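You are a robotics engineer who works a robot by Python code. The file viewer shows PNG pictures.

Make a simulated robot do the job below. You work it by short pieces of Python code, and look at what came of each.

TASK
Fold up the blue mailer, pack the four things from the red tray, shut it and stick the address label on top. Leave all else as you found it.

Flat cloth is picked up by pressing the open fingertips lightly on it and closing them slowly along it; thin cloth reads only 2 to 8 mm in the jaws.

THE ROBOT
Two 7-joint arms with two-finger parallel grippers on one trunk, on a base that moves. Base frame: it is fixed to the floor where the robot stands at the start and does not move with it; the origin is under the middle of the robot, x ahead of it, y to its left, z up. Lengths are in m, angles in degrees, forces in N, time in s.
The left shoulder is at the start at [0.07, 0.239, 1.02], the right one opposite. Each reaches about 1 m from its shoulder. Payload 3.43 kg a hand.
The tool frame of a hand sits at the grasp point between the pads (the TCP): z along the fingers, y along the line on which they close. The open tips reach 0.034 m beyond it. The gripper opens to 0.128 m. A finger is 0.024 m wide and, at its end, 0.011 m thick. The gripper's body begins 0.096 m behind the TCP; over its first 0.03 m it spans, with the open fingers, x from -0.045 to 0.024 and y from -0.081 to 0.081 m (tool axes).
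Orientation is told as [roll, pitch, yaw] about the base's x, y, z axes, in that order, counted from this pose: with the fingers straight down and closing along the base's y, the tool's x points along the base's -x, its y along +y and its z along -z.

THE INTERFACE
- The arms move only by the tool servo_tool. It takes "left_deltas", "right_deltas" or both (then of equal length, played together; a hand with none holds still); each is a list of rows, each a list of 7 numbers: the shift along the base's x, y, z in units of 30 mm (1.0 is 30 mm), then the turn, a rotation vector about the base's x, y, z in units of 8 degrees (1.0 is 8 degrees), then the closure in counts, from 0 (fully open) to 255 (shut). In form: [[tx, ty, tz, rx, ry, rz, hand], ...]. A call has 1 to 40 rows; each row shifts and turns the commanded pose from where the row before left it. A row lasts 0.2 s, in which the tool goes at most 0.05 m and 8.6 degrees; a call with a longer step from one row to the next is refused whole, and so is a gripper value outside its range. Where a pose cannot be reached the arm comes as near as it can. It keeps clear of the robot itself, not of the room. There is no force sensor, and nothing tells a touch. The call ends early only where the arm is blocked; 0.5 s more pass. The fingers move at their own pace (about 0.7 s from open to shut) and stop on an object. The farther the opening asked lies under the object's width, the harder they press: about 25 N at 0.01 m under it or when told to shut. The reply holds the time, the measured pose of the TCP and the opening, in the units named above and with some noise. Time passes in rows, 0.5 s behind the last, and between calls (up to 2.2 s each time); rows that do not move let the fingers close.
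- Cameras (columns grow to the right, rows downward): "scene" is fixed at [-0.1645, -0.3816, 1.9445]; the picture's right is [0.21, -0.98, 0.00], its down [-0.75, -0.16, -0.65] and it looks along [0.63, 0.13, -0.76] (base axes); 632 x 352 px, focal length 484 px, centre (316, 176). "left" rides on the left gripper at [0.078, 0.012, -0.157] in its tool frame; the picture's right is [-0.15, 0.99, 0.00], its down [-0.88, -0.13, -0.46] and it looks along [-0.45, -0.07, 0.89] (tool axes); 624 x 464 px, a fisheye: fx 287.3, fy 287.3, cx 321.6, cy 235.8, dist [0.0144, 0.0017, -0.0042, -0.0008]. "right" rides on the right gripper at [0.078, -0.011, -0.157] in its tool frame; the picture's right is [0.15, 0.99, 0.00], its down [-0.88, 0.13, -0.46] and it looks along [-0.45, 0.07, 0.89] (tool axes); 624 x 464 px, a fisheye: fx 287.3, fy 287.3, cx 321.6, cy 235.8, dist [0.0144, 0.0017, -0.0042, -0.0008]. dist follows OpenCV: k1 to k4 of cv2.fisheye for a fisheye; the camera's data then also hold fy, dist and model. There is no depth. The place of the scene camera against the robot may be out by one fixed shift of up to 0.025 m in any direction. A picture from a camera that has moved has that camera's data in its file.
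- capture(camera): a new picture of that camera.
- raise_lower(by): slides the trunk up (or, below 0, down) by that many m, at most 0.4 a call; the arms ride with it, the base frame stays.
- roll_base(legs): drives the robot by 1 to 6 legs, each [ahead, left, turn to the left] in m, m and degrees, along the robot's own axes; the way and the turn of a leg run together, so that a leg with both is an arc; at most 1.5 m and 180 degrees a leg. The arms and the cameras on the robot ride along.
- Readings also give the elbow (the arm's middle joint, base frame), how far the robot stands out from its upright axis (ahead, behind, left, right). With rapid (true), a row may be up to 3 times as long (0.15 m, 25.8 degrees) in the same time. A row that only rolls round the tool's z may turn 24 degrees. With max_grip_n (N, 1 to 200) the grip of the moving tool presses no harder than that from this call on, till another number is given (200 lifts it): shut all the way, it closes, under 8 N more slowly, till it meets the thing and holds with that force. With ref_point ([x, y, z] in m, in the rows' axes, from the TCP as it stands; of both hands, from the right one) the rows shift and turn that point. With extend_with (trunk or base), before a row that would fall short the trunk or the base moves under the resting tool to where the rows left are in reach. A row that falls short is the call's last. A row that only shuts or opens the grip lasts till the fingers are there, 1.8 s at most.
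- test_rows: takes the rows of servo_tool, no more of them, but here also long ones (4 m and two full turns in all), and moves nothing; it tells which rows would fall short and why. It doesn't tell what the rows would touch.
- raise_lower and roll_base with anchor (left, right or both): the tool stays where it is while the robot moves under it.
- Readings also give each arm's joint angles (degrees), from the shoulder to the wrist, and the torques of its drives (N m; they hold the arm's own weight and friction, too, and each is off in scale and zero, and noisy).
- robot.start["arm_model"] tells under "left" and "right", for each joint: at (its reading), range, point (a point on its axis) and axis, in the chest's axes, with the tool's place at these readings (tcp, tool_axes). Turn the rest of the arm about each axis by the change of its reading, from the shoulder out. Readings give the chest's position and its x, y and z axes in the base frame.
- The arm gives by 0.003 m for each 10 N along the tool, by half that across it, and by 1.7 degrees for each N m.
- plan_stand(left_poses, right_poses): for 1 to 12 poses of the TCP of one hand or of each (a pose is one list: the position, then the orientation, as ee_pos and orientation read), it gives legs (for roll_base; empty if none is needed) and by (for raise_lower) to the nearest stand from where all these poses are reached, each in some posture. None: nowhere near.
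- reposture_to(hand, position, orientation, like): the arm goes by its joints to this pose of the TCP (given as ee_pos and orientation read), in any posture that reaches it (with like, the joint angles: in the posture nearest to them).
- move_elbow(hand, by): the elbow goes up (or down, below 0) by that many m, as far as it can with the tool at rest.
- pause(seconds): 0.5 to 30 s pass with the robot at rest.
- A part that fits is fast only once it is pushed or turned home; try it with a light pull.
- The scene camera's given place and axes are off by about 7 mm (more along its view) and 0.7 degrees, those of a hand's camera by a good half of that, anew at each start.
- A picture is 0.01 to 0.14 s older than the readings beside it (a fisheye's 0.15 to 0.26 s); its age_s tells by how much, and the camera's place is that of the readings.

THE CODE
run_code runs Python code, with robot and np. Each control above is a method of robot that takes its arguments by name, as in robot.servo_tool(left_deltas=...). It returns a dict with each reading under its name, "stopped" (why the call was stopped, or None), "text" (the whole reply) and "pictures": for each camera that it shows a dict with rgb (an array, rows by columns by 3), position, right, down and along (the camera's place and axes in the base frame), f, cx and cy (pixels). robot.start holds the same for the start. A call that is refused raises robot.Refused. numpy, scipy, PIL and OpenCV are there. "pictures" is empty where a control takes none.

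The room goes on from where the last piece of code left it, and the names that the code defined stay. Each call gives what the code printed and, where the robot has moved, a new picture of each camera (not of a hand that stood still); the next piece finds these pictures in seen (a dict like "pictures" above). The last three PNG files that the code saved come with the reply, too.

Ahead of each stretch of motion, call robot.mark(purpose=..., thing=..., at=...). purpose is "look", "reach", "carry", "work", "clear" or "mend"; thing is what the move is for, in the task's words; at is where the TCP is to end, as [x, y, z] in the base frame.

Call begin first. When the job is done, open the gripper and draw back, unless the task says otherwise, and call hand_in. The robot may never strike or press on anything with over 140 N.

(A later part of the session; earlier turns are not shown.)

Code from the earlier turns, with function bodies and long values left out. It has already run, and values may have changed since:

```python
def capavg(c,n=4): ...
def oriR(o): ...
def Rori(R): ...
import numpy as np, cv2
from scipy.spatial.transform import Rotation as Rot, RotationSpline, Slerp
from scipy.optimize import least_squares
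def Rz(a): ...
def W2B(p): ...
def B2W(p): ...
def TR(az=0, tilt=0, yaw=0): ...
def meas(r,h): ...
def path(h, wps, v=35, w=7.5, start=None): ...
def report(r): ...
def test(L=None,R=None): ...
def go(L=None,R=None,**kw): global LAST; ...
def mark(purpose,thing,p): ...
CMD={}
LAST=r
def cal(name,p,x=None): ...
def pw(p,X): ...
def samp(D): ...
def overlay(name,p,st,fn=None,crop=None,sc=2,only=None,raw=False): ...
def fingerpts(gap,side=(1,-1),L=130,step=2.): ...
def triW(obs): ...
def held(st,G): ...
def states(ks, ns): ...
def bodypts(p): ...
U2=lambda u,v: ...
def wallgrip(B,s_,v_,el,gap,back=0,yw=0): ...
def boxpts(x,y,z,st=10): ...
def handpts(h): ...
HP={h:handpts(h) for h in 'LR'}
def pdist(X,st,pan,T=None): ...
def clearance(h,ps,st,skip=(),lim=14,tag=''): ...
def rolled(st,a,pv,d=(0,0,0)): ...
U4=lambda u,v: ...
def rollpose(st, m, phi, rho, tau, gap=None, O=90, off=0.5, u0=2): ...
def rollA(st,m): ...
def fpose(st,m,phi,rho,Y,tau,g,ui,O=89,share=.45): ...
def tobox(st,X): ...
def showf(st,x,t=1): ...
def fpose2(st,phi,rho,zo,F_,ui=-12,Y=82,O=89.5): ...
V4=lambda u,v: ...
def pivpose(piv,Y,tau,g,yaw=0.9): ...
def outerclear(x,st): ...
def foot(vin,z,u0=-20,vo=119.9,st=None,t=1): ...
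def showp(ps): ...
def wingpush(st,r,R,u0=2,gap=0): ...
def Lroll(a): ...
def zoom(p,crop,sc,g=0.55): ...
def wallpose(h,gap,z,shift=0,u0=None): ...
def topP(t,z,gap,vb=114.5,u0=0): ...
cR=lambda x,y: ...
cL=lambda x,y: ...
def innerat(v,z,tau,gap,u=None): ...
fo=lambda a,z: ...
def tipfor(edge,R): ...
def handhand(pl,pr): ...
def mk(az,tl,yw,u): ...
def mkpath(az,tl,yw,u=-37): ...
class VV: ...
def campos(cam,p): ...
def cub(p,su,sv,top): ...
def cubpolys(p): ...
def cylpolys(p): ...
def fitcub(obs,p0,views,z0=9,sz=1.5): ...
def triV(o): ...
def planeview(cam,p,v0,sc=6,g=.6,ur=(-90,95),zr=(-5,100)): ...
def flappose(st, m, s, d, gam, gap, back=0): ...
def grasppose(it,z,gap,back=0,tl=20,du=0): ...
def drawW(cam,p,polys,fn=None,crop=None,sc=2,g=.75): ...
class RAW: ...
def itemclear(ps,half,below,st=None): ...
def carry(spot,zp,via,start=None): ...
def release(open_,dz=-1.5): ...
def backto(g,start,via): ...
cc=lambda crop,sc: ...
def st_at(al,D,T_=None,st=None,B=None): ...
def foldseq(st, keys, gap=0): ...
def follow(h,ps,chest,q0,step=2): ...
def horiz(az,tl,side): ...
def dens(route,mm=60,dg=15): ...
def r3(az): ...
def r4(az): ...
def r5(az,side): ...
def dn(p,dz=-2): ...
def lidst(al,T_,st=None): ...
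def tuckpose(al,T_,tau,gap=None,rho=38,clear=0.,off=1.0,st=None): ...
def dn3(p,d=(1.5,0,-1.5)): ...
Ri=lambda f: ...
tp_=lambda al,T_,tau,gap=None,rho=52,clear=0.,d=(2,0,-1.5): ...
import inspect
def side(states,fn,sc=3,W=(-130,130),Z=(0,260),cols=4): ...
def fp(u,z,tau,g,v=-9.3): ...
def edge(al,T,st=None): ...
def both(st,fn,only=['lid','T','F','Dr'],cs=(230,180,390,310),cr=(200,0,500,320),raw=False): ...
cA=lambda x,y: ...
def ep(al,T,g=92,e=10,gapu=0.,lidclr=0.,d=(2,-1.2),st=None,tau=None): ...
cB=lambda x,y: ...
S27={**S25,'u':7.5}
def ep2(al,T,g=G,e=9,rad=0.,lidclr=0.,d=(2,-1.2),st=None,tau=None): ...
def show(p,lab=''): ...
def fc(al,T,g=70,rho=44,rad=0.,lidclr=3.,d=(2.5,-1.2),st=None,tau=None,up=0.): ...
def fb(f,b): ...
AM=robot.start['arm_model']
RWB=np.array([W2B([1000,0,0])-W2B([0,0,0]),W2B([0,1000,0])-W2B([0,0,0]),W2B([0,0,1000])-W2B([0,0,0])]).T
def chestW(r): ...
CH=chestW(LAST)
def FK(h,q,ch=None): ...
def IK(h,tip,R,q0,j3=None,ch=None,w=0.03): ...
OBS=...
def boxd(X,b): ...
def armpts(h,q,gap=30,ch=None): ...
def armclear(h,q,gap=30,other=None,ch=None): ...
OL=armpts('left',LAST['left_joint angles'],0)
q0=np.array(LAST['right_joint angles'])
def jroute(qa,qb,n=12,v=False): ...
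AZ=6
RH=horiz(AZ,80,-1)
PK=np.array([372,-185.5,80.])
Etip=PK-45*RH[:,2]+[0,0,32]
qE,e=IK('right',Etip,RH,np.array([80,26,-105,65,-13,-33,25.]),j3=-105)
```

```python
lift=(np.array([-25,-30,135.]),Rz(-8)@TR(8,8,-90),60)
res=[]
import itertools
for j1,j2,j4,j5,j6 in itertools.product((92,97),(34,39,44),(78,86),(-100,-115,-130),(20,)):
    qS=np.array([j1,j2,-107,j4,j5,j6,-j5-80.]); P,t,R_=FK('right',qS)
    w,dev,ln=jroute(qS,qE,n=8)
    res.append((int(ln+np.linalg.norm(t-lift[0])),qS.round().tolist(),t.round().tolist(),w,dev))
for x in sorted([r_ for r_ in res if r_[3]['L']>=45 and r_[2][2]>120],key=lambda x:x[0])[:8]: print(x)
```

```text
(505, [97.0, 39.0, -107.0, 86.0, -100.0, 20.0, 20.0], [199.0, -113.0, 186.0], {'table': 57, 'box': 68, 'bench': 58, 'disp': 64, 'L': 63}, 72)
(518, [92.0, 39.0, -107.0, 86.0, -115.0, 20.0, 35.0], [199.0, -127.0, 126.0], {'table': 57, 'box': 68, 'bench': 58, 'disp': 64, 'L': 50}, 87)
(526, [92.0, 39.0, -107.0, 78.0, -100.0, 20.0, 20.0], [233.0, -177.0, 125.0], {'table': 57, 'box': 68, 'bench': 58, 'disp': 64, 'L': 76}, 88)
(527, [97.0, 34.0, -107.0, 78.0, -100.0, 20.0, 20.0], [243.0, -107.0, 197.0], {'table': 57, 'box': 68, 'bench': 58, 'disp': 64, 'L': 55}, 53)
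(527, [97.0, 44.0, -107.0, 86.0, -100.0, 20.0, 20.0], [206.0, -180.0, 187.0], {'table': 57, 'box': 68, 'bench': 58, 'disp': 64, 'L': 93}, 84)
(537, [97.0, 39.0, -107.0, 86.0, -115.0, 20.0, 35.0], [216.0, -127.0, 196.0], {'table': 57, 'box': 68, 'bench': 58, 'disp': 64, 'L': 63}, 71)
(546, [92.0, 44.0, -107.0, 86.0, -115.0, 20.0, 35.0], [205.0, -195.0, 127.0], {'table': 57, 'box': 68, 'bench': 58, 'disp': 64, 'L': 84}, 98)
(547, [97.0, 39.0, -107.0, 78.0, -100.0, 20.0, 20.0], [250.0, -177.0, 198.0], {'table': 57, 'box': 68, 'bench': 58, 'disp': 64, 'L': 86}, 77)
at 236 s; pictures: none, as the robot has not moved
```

```python
qS=np.array([97,40,-107,86,-100,21,20.]); P,tS,RS=FK('right',qS); print(tS.round(),RS.round(2))
c=CMD['R']
sl=Slerp([0,1],Rot.from_matrix([c[1],RS]))
WP=[(c[0]+[0,0,28.],c[1],c[2],2),(np.array([-22,-38,140.]),sl(0.12).as_matrix(),72,2),(np.array([60,-95,175.]),sl(0.5).as_matrix(),45),(tS,RS,26)]
Rr=path('R',WP,v=40,w=8.3); print(len(Rr)); test(None,Rr)
q=q0.copy()
for p in Rr:
    q,e=IK('right',p[0],p[1],q,j3=-108); print(p[0].round(),round(p[2]),q.round(),armclear('right',q,p[2],OL))
```

```text
[ 200. -129.  182.] [[ 0.43  0.61  0.67]
 [ 0.31 -0.79  0.52]
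 [ 0.85 -0.02 -0.53]]
13
13 rows: every row is in reach
[-40.  -9.  82.] 90 [ 102.   16. -108.   94.  -84.   74.  -13.] {'table': (290, 73), 'box': (212, 2), 'bench': (375, 304), 'disp': (479, 386), 'L': 18}
[-40.  -9.  96.] 90 [ 103.   16. -108.   94.  -82.   74.  -14.] {'table': (304, 87), 'box': (226, 11), 'bench': (386, 305), 'disp': (486, 386), 'L': 18}
[-36. -16. 115.] 83 [ 105.   18. -108.   96.  -81.   72.  -12.] {'table': (322, 104), 'box': (244, 27), 'bench': (396, 301), 'disp': (493, 386), 'L': 16}
[-26. -33. 135.] 75 [ 107.   22. -108.   97.  -80.   70.  -12.] {'table': (340, 123), 'box': (263, 45), 'bench': (400, 287), 'disp': (496, 379), 'L': 30}
[-12. -48. 149.] 67 [ 108.   26. -108.   99.  -81.   66.  -10.] {'table': (350, 135), 'box': (272, 57), 'bench': (395, 272), 'disp': (497, 370), 'L': 31}
[  8. -65. 160.] 60 [ 108.   31. -108.  100.  -82.   61.   -8.] {'table': (354, 145), 'box': (277, 67), 'bench': (383, 253), 'disp': (494, 355), 'L': 44}
[ 33. -81. 169.] 53 [ 108.   34. -108.   99.  -82.   56.   -7.] {'table': (353, 153), 'box': (281, 76), 'bench': (366, 233), 'disp': (487, 335), 'L': 58}
[ 58. -94. 175.] 46 [ 107.   37. -108.   98.  -84.   51.   -5.] {'table': (346, 158), 'box': (281, 81), 'bench': (349, 217), 'disp': (476, 315), 'L': 55}
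[  83. -104.  177.] 41 [ 105.   39. -108.   97.  -85.   45.   -2.] {'table': (334, 160), 'box': (277, 83), 'bench': (330, 203), 'disp': (463, 294), 'L': 60}
[ 110. -112.  179.] 38 [ 104.   40. -108.   95.  -87.   39.    1.] {'table': (320, 162), 'box': (271, 85), 'bench': (310, 191), 'disp': (447, 273), 'L': 66}
[ 139. -120.  181.] 34 [ 102.   41. -108.   93.  -90.   33.    6.] {'table': (303, 164), 'box': (263, 91), 'bench': (289, 183), 'disp': (429, 250), 'L': 73}
[ 169. -126.  182.] 30 [ 100.   41. -108.   90.  -94.   27.   12.] {'table': (285, 166), 'box': (251, 107), 'bench': (266, 170), 'disp': (409, 226), 'L': 90}
[ 200. -129.  182.] 26 [  98.   40. -108.   86. -100.   20.   20.] {'table': (264, 166), 'box': (237, 130), 'bench': (242, 151), 'disp': (387, 200), 'L': 109}
at 236 s; pictures: scene
```

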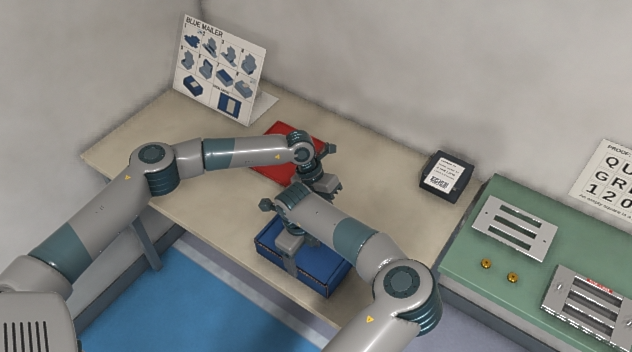

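```python
p=(c[0]+[-1,0,29.],c[1],c[2])
mark('clear','lid of the blue mailer',p)
r=go(None,path('R',[(p[0],p[1],p[2],3)]))
pS,r=capavg('scene',4); pR,r=capavg('right',3); pL,r=capavg('left',3)
st=lidst(0,92,{**S27,'u':6})
both(st,'fitN.png',cr=(200,0,500,320),only=['lid','F'])
overlay('left',pL,st,'c8.png',crop=(100,150,520,400),sc=3,only=['lid','B','base'])
```

```text
t 237.4 stopped None
L tip [ 97.1 -14.1  59.7] err [-3.9 -1.1  2.7] rot err [0.4 0.2 0.1] gap 0.3 q [ 87  13 -92  59 -72  69  41] tq [33.64, -1.24, 10.01, -1.31, 0.0, -0.43, -0.05]
R tip [-43.2 -10.5 100.3] err [-2.7 -1.1  0.4] rot err [-0.1  0.  -0.1] gap 90.2 q [ 104   16 -108   96  -82   74  -12] tq [35.17, 1.1, 9.43, -3.76, 0.33, -0.21, -0.01]
at 237 s; pictures: scene, right, fitN.png, c8.png
```

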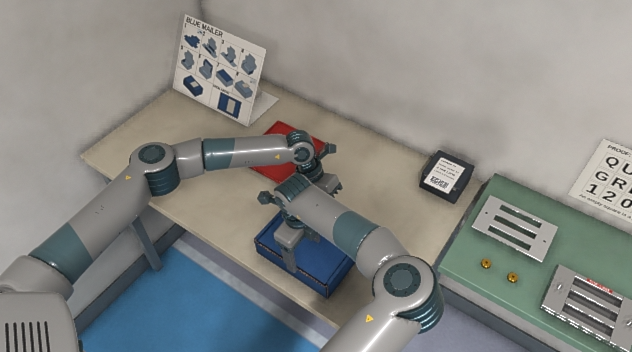

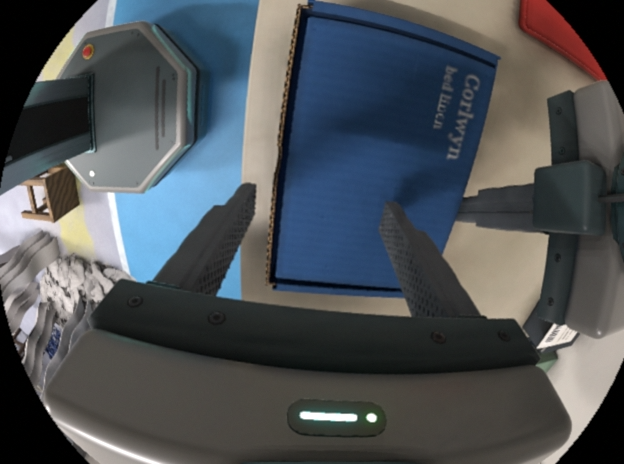

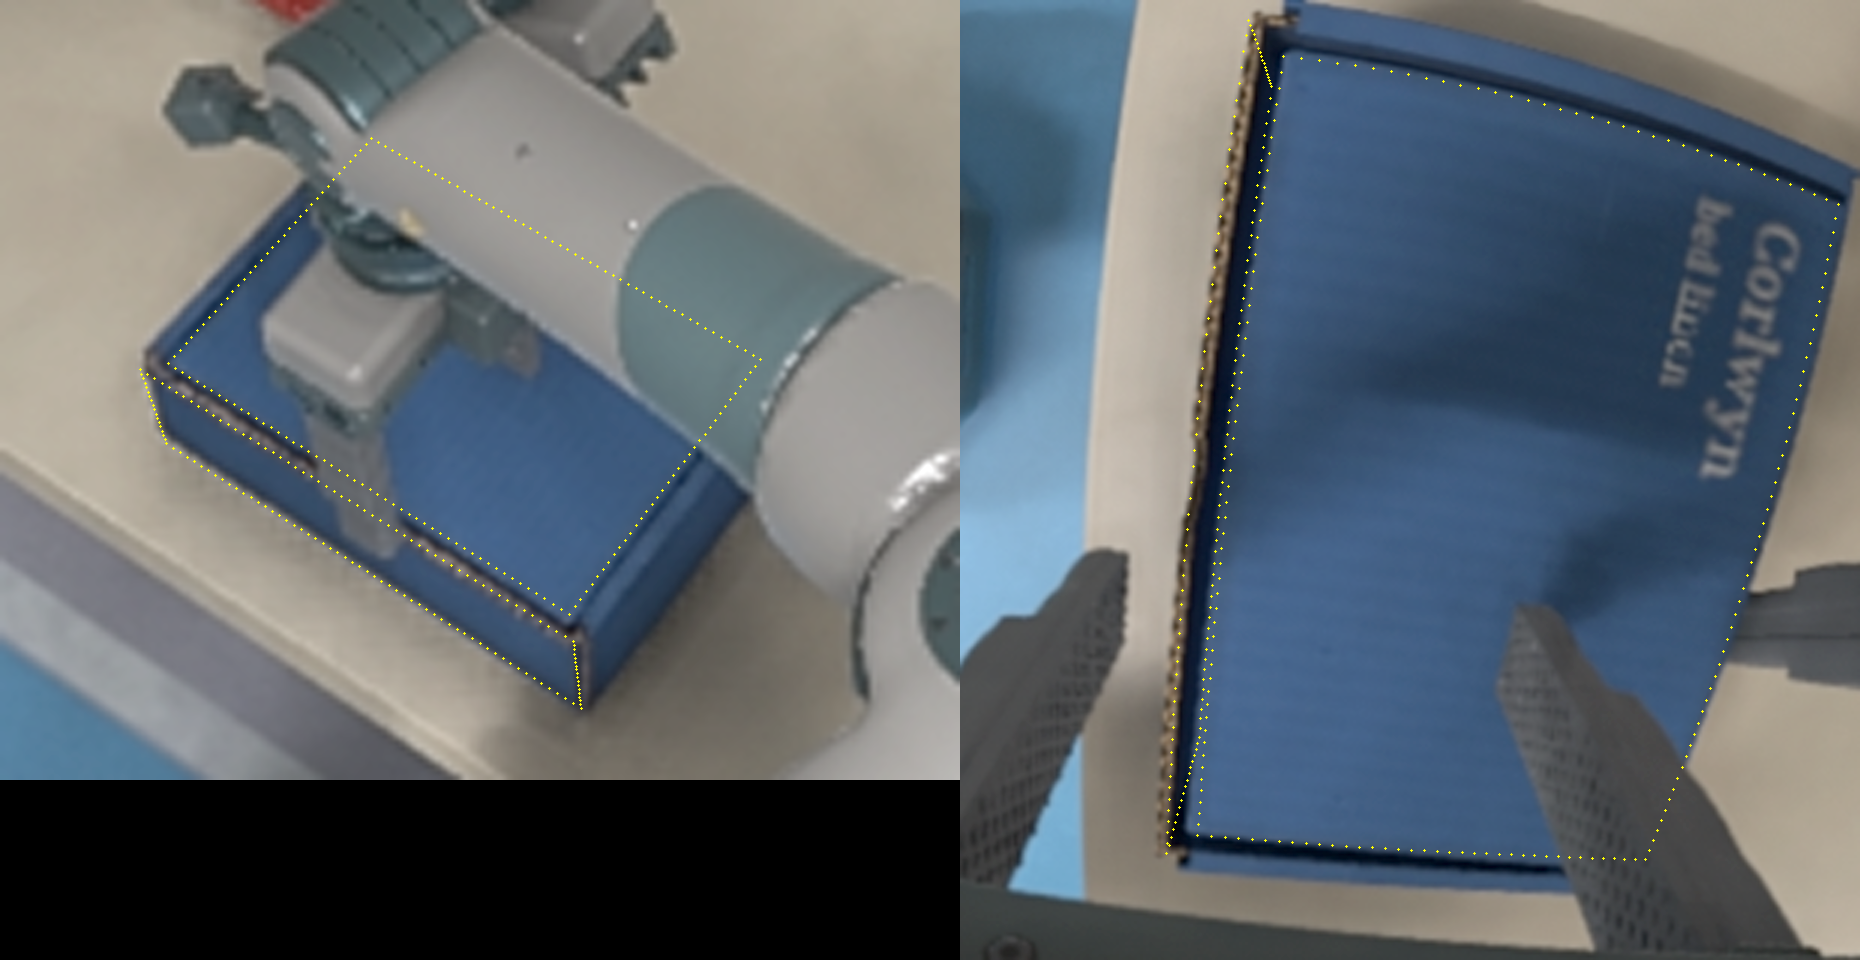

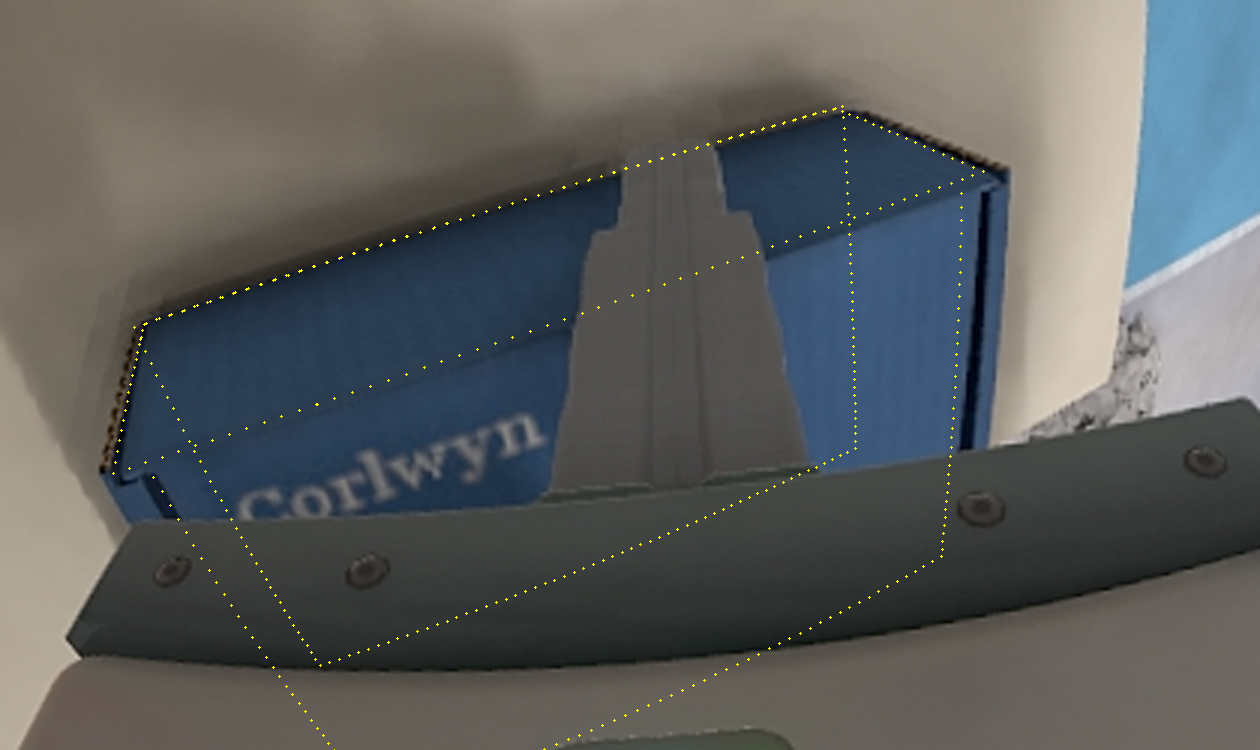

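```python
BOXP=dict(S=pS,R=pR,L=pL)
t,R_,g=meas(LAST,'R'); print(np.abs(oriR(LAST['right_orientation'])-RWB@R_).max(), Rori(RWB@R_), LAST['right_orientation'], W2B(t-34*R_[:,2]), LAST['right_ee_pos'])
c=CMD['R']
sl=Slerp([0,1],Rot.from_matrix([c[1],RS]))
WP=[(np.array([-28,-42,140.]),sl(0.12).as_matrix(),72,2),(np.array([60,-97,175.]),sl(0.5).as_matrix(),45),(tS,RS,26)]
Rr=path('R',WP,v=42,w=8.3); print(len(Rr))
q=np.array(LAST['right_joint angles']);cl_=[]
for p in Rr:
    q,e=IK('right',p[0],p[1],q,j3=-108); cl_.append(armclear('right',q,p[2],OL)['L'])
print(cl_)
assert min(cl_)>=18
mark('reach','address label',(Etip,RH,26))
r=go(None,Rr)
CH=chestW(LAST); qa=np.array(LAST['right_joint angles']); qE,e=IK('right',Etip,RH,qE,j3=qa[2]); print(qa,qE.round(),jroute(qa,qE,v=True))
```

```text
2.220446049250313e-16 [   4.    -0.1 -113.5] [4.0, -0.1, -113.5] [ 0.45   -0.212   0.9092] [0.45, -0.212, 0.9092]
11
[20, 36, 39, 50, 62, 57, 61, 67, 75, 91, 109]
t 240.8 stopped None
L tip [ 97.  -13.7  58.3] err [-4.  -0.7  1.3] rot err [0.4 0.2 0.1] gap 0.3 q [ 87  13 -93  59 -73  68  41] tq [33.09, -1.85, 9.65, -1.02, -0.03, -0.38, -0.05]
R tip [ 197.9 -130.4  183.1] err [-2.2 -1.2  0.7] rot err [ 0.  0. -0.] gap 26.4 q [  90   42  -96   87 -105   28   19] tq [34.39, 0.28, 11.33, -1.36, 0.19, -1.36, -0.1]
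[[195, -128, 187], [196, -102, 189], [200, -83, 194], [209, -69, 201], [222, -63, 208], [239, -64, 213], [258, -73, 213], [277, -88, 208], [296, -108, 197], [312, -133, 178], [323, -161, 152], [328, -190, 120]]
[  90.4   41.5  -95.7   87.4 -104.9   27.7   19. ] [ 76.  28. -96.  66. -13. -34.  14.] ({'table': 57, 'box': 68, 'bench': 58, 'disp': 64, 'L': 64}, 85, 291)
at 241 s; pictures: scene, right
```

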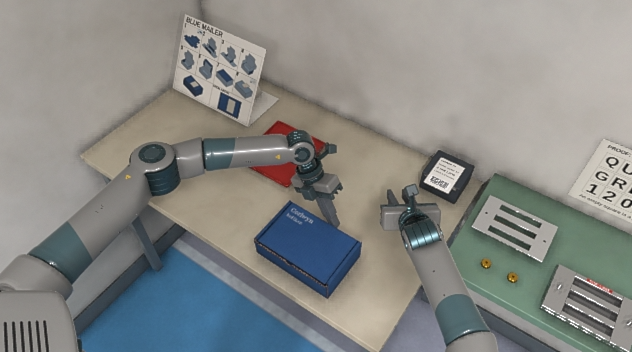

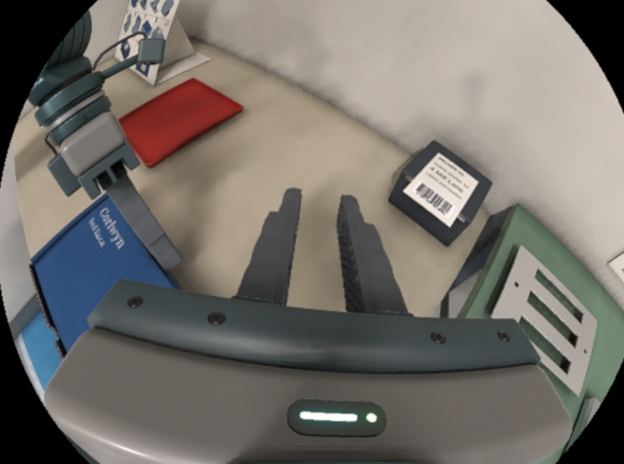

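```python
pS1,r=capavg('scene',6); pR1,r=capavg('right',6)
LAB=[np.array([[357.5,-147,80.5],[357.5,-224,80.5],[473,-224,80.5],[473,-147,80.5]])]
drawW('right',pR1,LAB,'lab1.png',crop=(380,130,500,250),sc=8)
drawW('scene',pS1,LAB,'lab2.png',crop=(405,140,485,215),sc=12)
overlay('scene',pS1,lidst(-1,92,{**S27,'u':6}),'box1.png',crop=(240,190,375,305),sc=9,raw=True)
```

```text
at 241 s; pictures: lab1.png, lab2.png, box1.png
```

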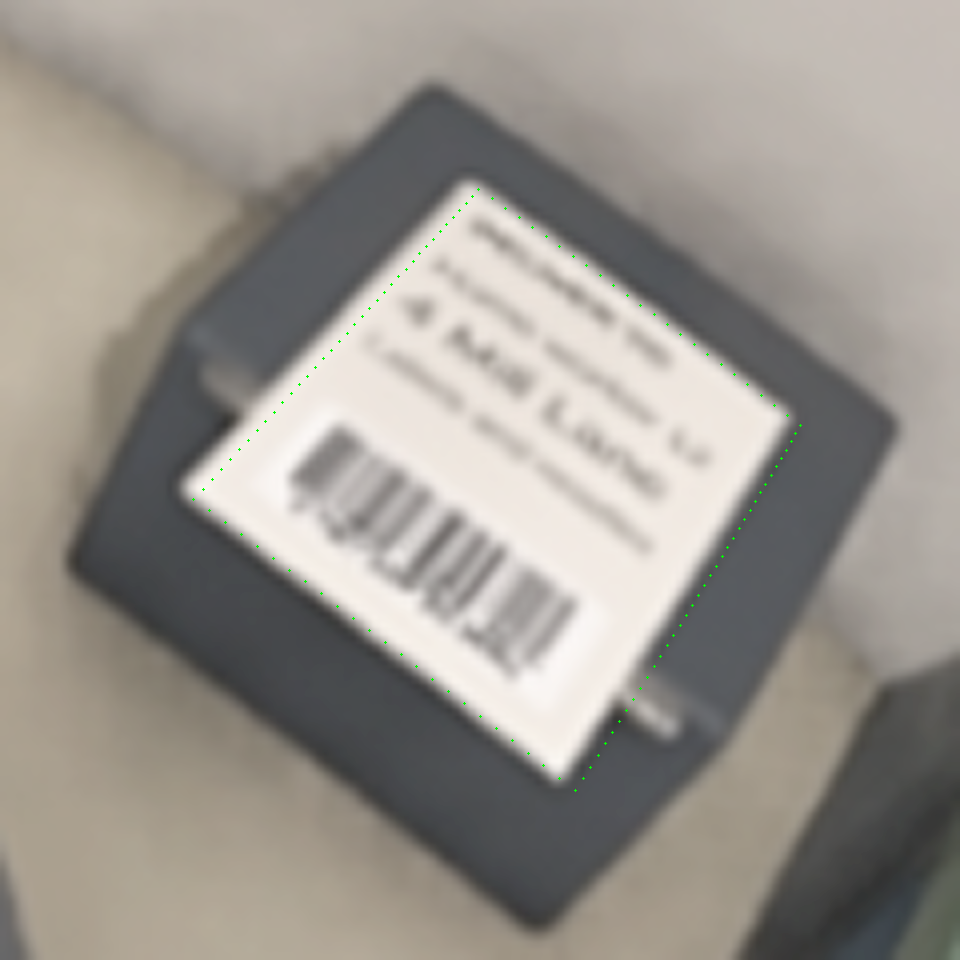

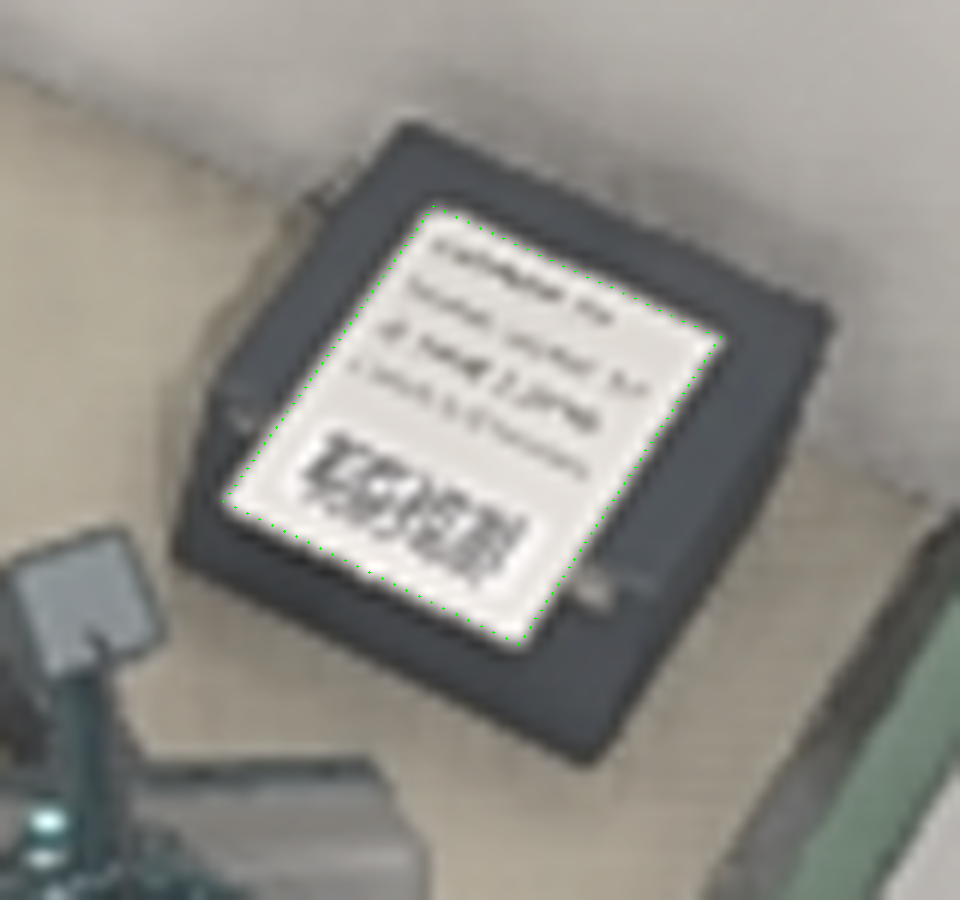

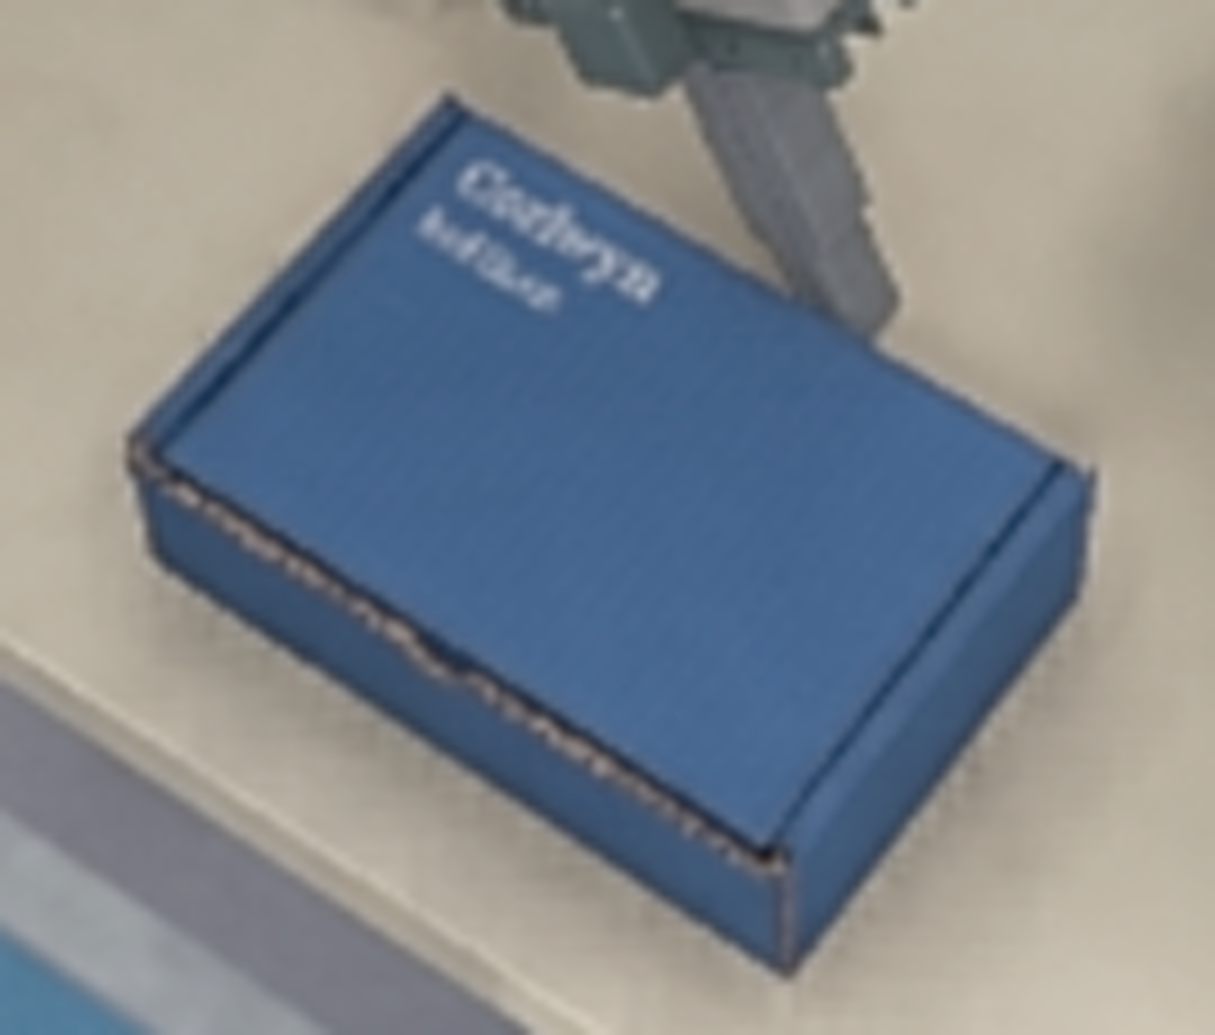

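```python
Etip=np.array([326.,-188,112]); qE,e=IK('right',Etip,RH,qE,j3=-98); print(qE.round(),jroute(qa,qE))
mark('reach','address label',(Etip,RH,26))
r=robot.reposture_to(hand='right',position=[float(x) for x in W2B(Etip-34*RH[:,2])],orientation=[float(x) for x in Rori(RWB@RH)],like=[float(x) for x in qE])
LAST=r
print(r['text'][:600])
CMD['R']=[Etip.copy(),RH.copy(),26.]
report(r)
pS2,_=capavg('scene',4); pR2,_=capavg('right',6)
drawW('right',pR2,LAB,'lab3.png',sc=2)
```

```text
[ 76.  28. -98.  66. -14. -35.  17.] ({'table': 49, 'box': 66, 'bench': 59, 'disp': 65, 'L': 64}, 82, 287)
t: 244.0
left_ee_pos: [0.5855, -0.2582, 0.8643]
left_orientation: [24.6, -0.2, 156.7]
left_finger_gap: 0.0003
left_joint angles: [86.7, 13.1, -92.6, 58.7, -72.7, 68.4, 41.0]
left_joint torques: [32.5, -2.21, 9.72, -1.41, 0.03, -0.38, -0.08]
left_elbow: [0.4706, 0.1328, 1.1109]
right_ee_pos: [0.6888, -0.5109, 0.8923]
right_orientation: [-79.8, 0.0, 72.8]
right_finger_gap: 0.0264
right_joint angles: [75.6, 28.2, -95.6, 67.7, -13.3, -35.1, 14.2]
right_joint torques: [39.16, 2.17, 8.71, 0.09, -0.34, -0.47, -0.19]
right_elbow: [0.1479, -0.5088, 1.0358]
trunk travel left (down, up): [-0.616, 0.324]

t 244.0 stopped None
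L tip [ 97.  -13.4  58.4] err [-4.  -0.4  1.4] rot err [0.4 0.2 0.1] gap 0.3 q [ 87  13 -93  59 -73  68  41] tq [32.5, -2.21, 9.72, -1.41, 0.03, -0.38, -0.08]
R tip [ 325.2 -186.9  111.3] err [-0.8  1.1 -0.7] rot err [-0.   0.2  0.1] gap 26.4 q [ 76  28 -96  68 -13 -35  14] tq [39.16, 2.17, 8.71, 0.09, -0.34, -0.47, -0.19]
at 244 s; pictures: scene, right, lab3.png
```

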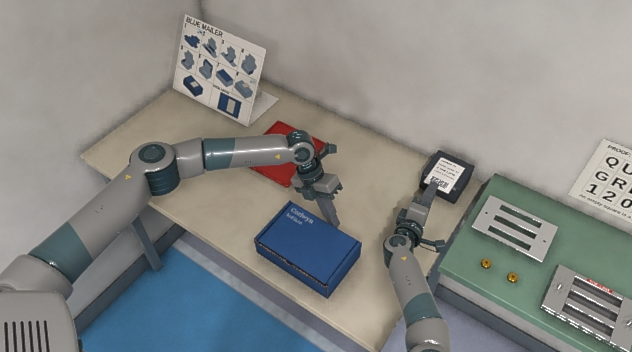

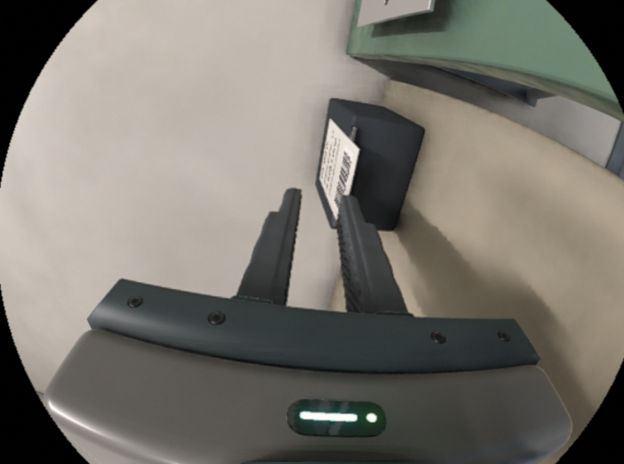

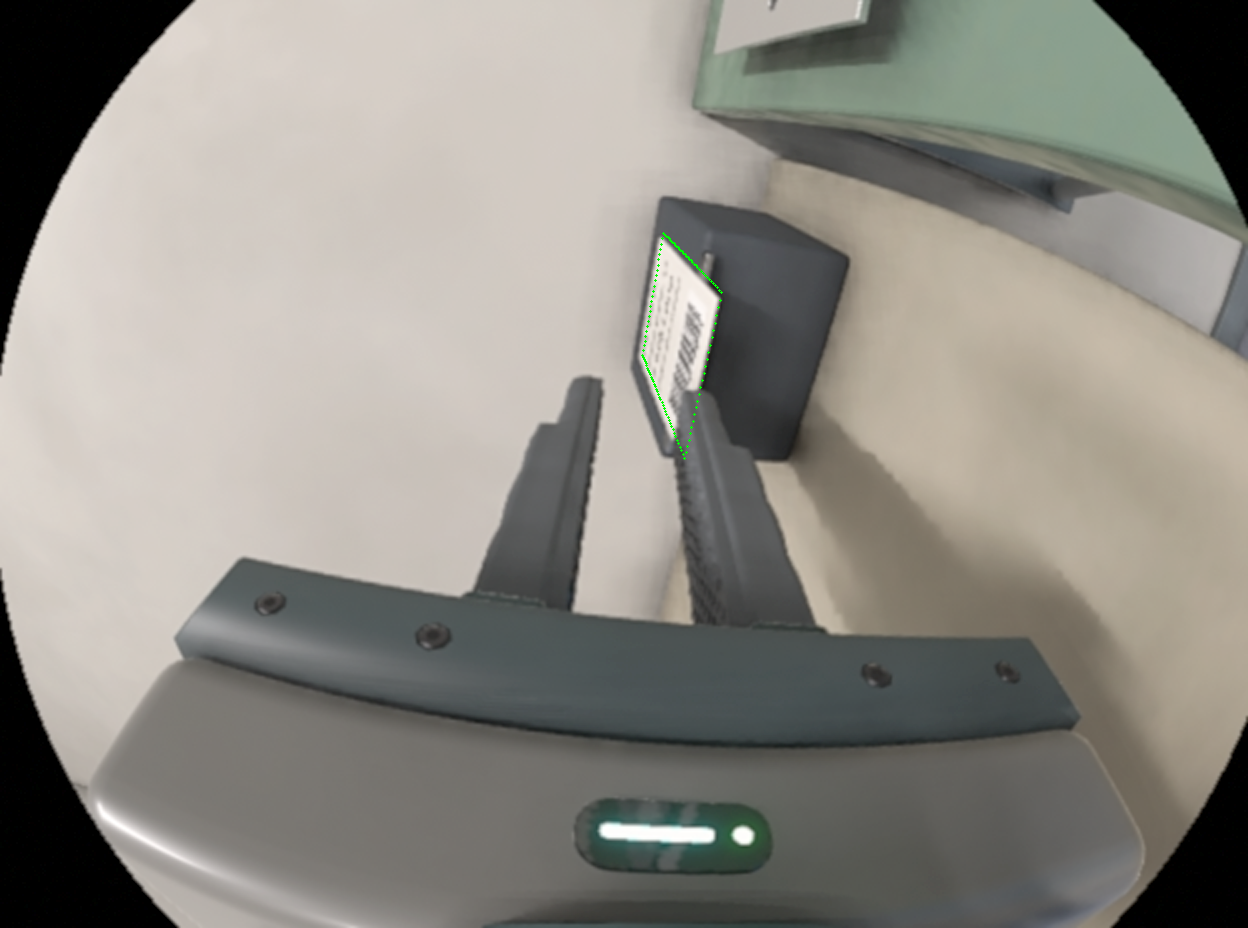

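```python
drawW('right',pR2,[],'lab4.png',crop=(305,90,385,235),sc=8)
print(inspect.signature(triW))
```

```text
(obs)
at 244 s; pictures: lab4.png
```

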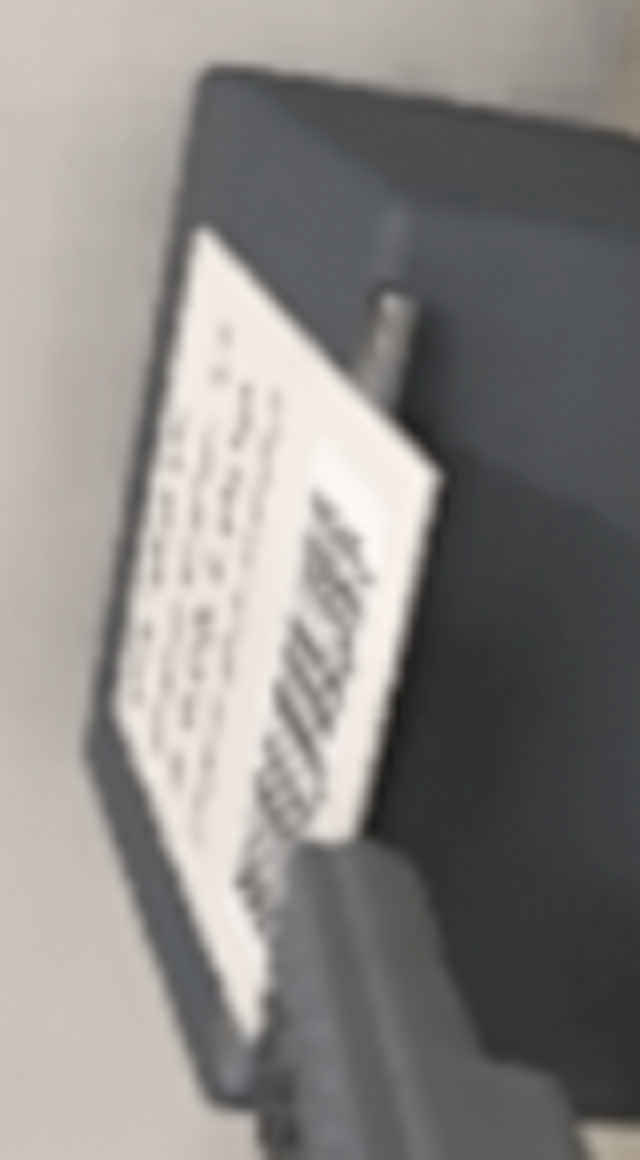

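```python
c1=lambda x,y:((x+.5)/8-.5+380,(y+.5)/8-.5+130)
c2=lambda x,y:((x+.5)/8-.5+305,(y+.5)/8-.5+90)
def tri2(obs,x0):
    s=least_squares(lambda X:np.concatenate([pw(cal(n,p),X[None])[0]-np.array(uv) for n,p,uv in obs]),np.array(x0,float)); return s.x.round(1),s.fun.round(1)
print('FR',tri2([('right',pR1,c1(562,786)),('right',pR2,c2(444,474))],(357,-224,80)))
print('BR',tri2([('right',pR1,c1(795,415)),('right',pR2,c2(200,222))],(473,-224,80)))
print('BL',tri2([('right',pR1,c1(468,175)),('right',pR2,c2(110,712))],(473,-147,80)))
print('barR',tri2([('right',pR1,c1(675,730)),('right',pR2,c2(397,293))],(385,-235,77)))
print('dispFRbot',tri2([('right',pR1,c1(538,935)),('right',pR2,(424.5,130))],(390,-245,5)))
def onzW(n,p,uv,z,x0): 
    s=least_squares(lambda X:pw(cal(n,p),np.array([[X[0],X[1],z]]))[0]-np.array(uv),np.array(x0,float)); return s.x.round(1)
for z in(80,81.5): print(z,[onzW('right',pR1,c1(*uv),z,(400,-180)) for uv in[(178,488),(562,786),(795,415),(468,175)]])
```

```text
FR (array([ 356.1, -221.9,   80.8]), array([-0., -0., -0., -0.]))
BR (array([ 472.4, -222.3,   82.3]), array([0.2, 0. , 0.1, 0.2]))
BL (array([ 472.2, -144.8,   83.2]), array([ 0.6, -0. ,  0.2,  0.4]))
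barR (array([ 383.7, -233.3,   80.1]), array([0.4, 0. , 0.1, 0.3]))
dispFRbot (array([ 390.3, -240.6,    9.2]), array([-0., -0., -0., -0.]))
80 [array([ 357.9, -143.9]), array([ 356.9, -222. ]), array([ 475.3, -222.2]), array([ 475.7, -143.6])]
81.5 [array([ 356.5, -144.2]), array([ 355.5, -221.8]), array([ 473.2, -222. ]), array([ 473.6, -143.9])]
at 244 s; pictures: none, as the robot has not moved
```

```python
PK=np.array([373.8,-184.,81.2])
mark('reach','address label',(PK,RH,0))
Rr=path('R',[(PK-31*RH[:,2]+[0,0,2],RH,26,2),(PK,RH,26,3)])
Rr=list(Rr)+[[PK.copy(),RH,0.]]
test(None,Rr)
r=go(None,Rr,max_grip_n=25)
pS3,_=capavg('scene',4); pR3,_=capavg('right',6)
LAB=[np.array([[356.3,-144.2,81],[356.1,-222,81],[472.6,-222.2,82],[472.6,-144.4,82]])]
drawW('right',pR3,LAB,'lab5.png',crop=(250,60,420,280),sc=5)
```

```text
6 rows: every row is in reach
t 246.2 stopped None
L tip [ 97.1 -13.3  58. ] err [-3.9 -0.3  1. ] rot err [0.4 0.2 0.1] gap 0.3 q [ 87  13 -93  59 -73  68  41] tq [33.64, -1.52, 9.9, -1.0, -0.05, -0.49, -0.02]
R tip [ 375.4 -183.2   83. ] err [1.6 0.8 1.8] rot err [ 0.5 -0.4 -0.1] gap 0.2 q [ 72  19 -90  46 -23 -23  20] tq [35.2, 1.88, 5.35, 1.39, -0.07, -0.22, -0.41]
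at 246 s; pictures: scene, right, lab5.png
```

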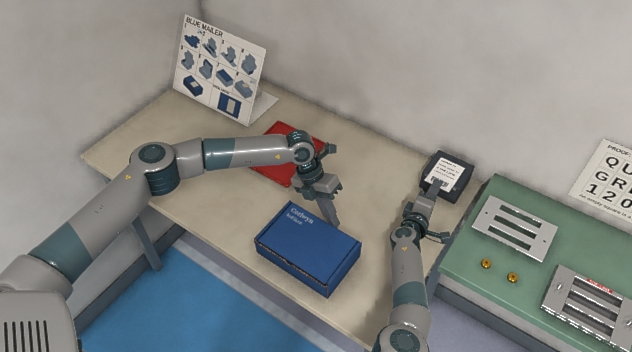

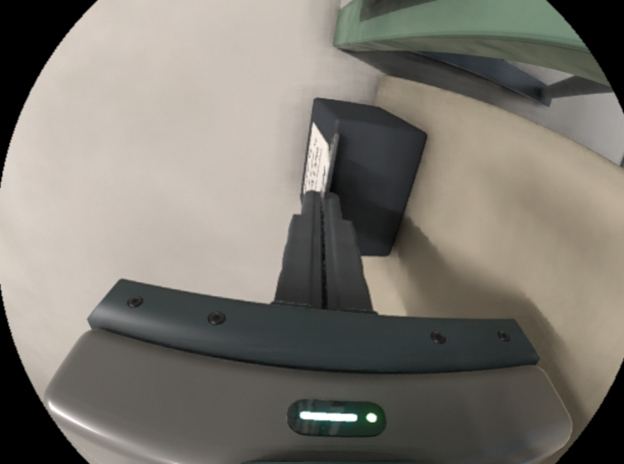

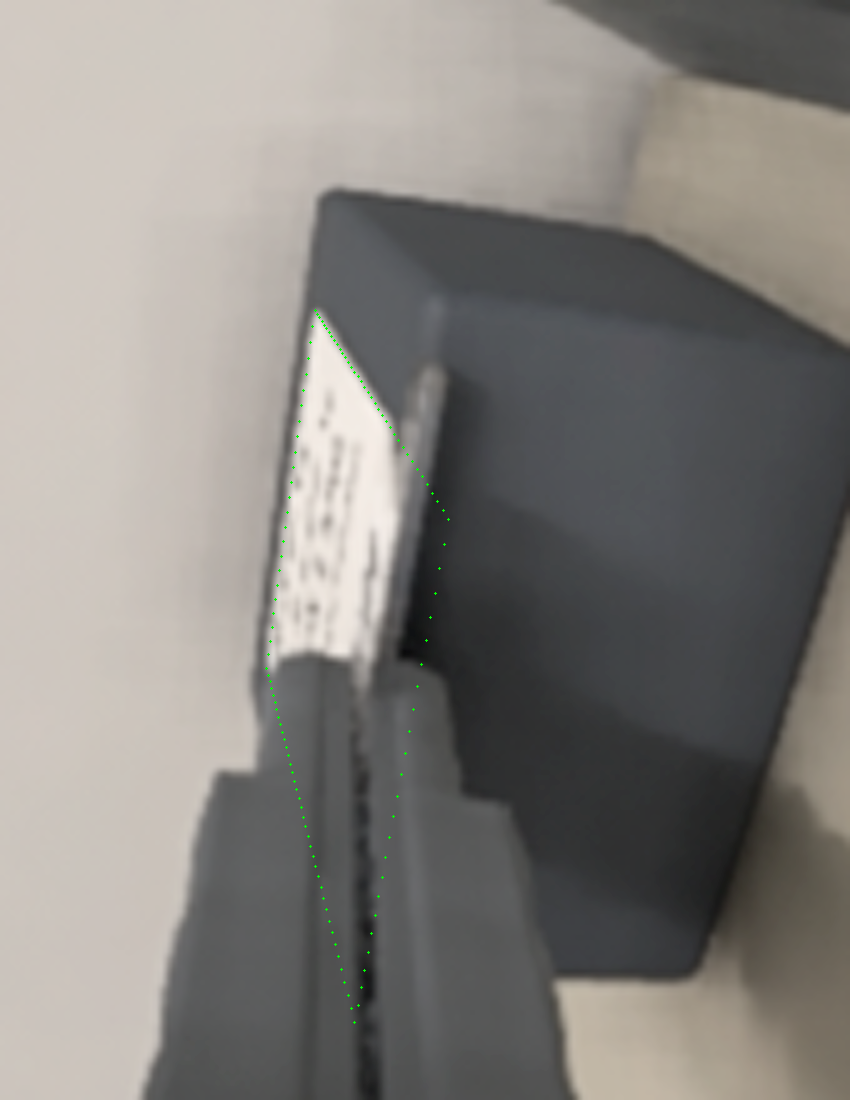

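```python
p1=(PK+[1.5,0,12],RH,0.,2); p2=(PK+[9,0,42],RH,0.,4)
mark('work','address label',p2)
r=go(None,path('R',[p1,p2]))
pS3,_=capavg('scene',4); pR3,_=capavg('right',6)
drawW('right',pR3,LAB,'lab6.png',crop=(270,60,460,280),sc=5)
drawW('scene',pS3,LAB,'lab7.png',crop=(405,135,485,215),sc=12)
```

```text
t 248.5 stopped None
L tip [ 97.  -13.4  58.3] err [-4.  -0.4  1.3] rot err [0.4 0.2 0.1] gap 0.3 q [ 87  13 -93  59 -73  68  41] tq [33.15, -1.46, 9.92, -1.43, 0.0, -0.38, -0.03]
R tip [ 382.7 -183.7  122.4] err [-0.1  0.3 -0.8] rot err [-0.1  0.1  0.1] gap 0.2 q [ 76  20 -94  48 -13 -24  14] tq [42.67, 2.19, 6.86, 0.22, -0.04, -0.53, -0.1]
at 248 s; pictures: scene, right, lab6.png, lab7.png
```

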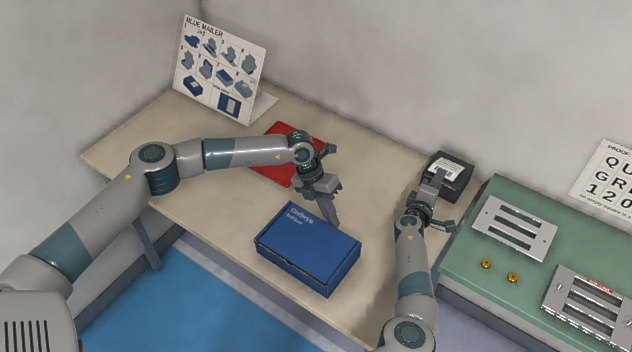

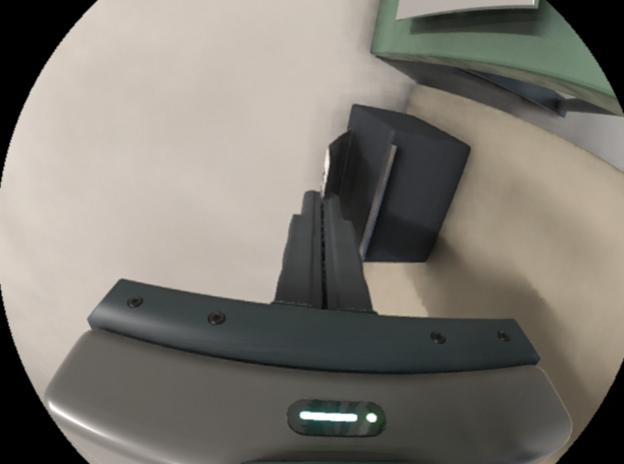

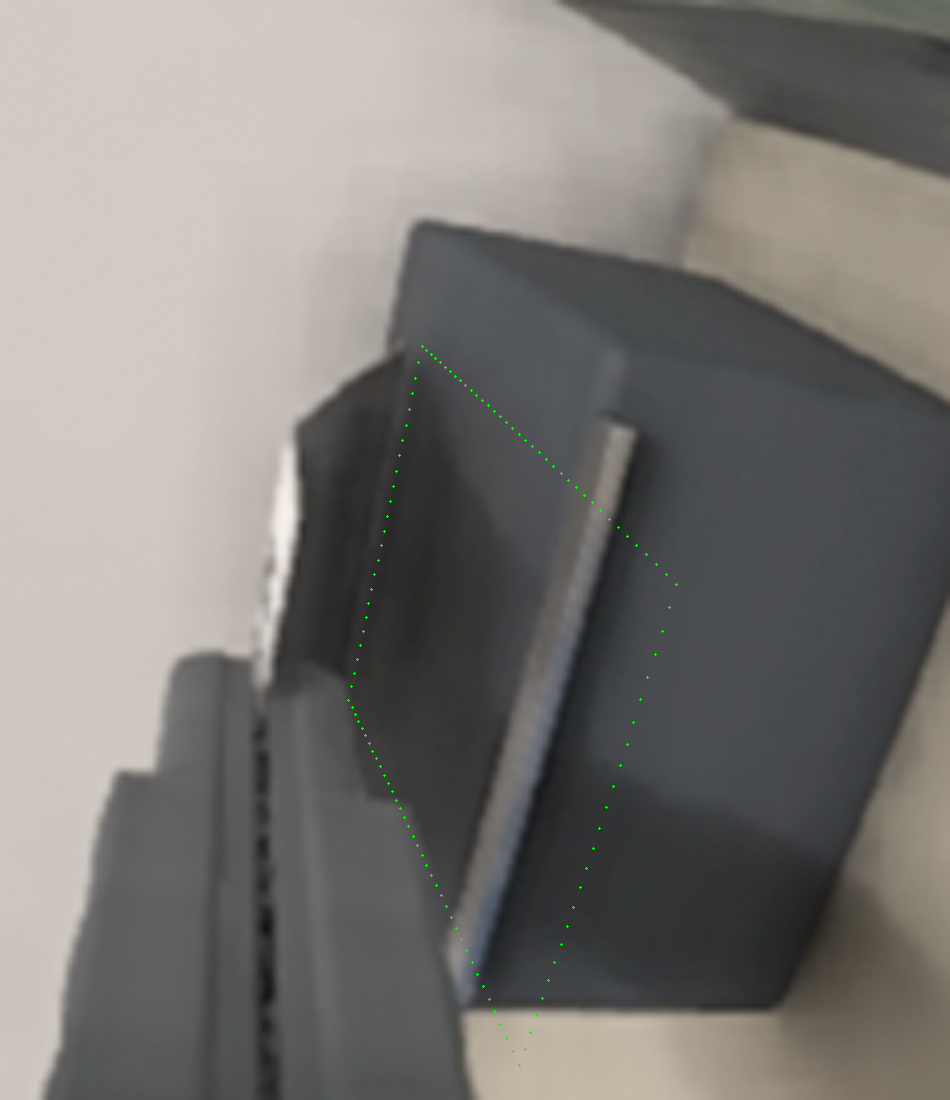

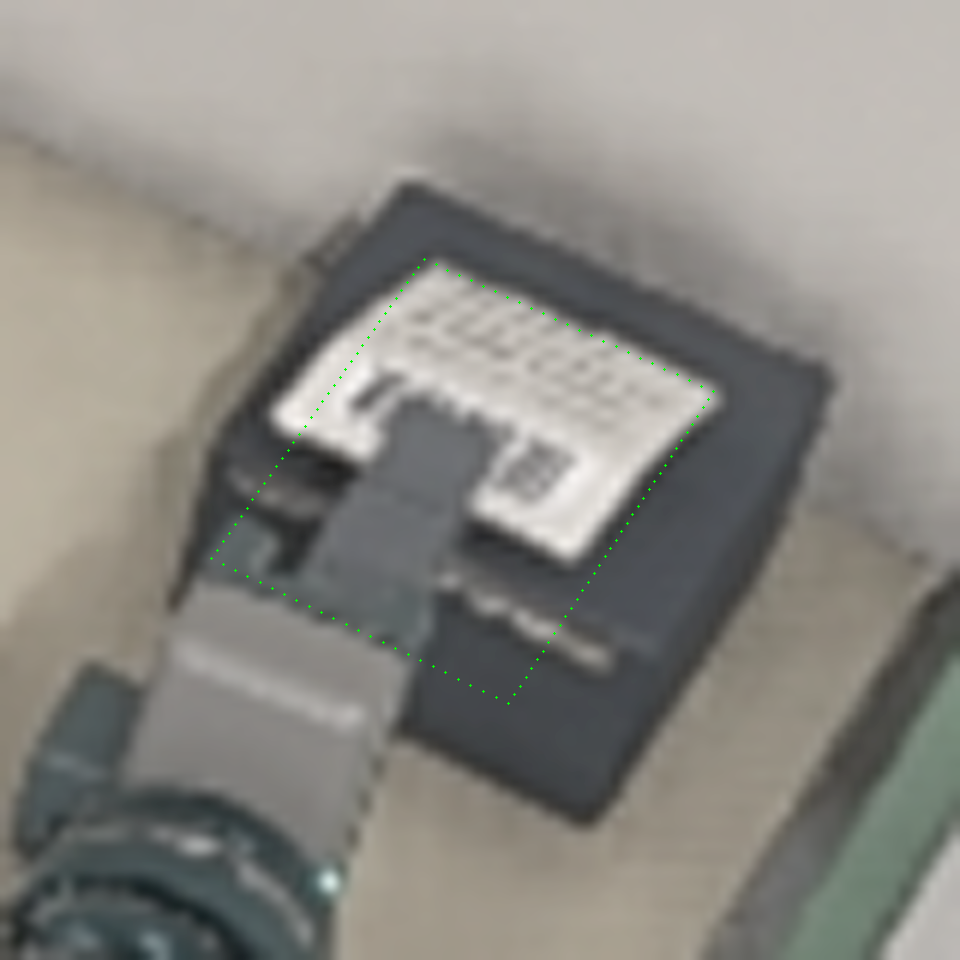

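```python
p3=(PK+[14,0,62],RH,0.,2); p4=(PK+[8,0,82],RH,0.,2)
mark('work','address label',p4)
r=go(None,path('R',[p3,p4]))
pS3,_=capavg('scene',4); pR3,_=capavg('right',6)
drawW('right',pR3,LAB,'lab8.png',crop=(290,60,500,280),sc=5)
drawW('scene',pS3,LAB,'lab9.png',crop=(405,130,485,210),sc=12)
```

```text
t 249.7 stopped None
L tip [ 97.  -13.3  58.4] err [-4.  -0.3  1.4] rot err [0.4 0.2 0.1] gap 0.3 q [ 87  13 -93  59 -73  68  41] tq [32.86, -2.21, 9.45, -1.79, 0.0, -0.38, -0.06]
R tip [ 381.  -182.9  162.8] err [-0.8  1.1 -0.4] rot err [-0.1  0.1  0.1] gap 0.2 q [ 81  22 -97  53  -6 -26  10] tq [42.32, 1.82, 8.22, -0.75, -0.13, -0.41, -0.14]
at 250 s; pictures: scene, right, lab8.png, lab9.png
```

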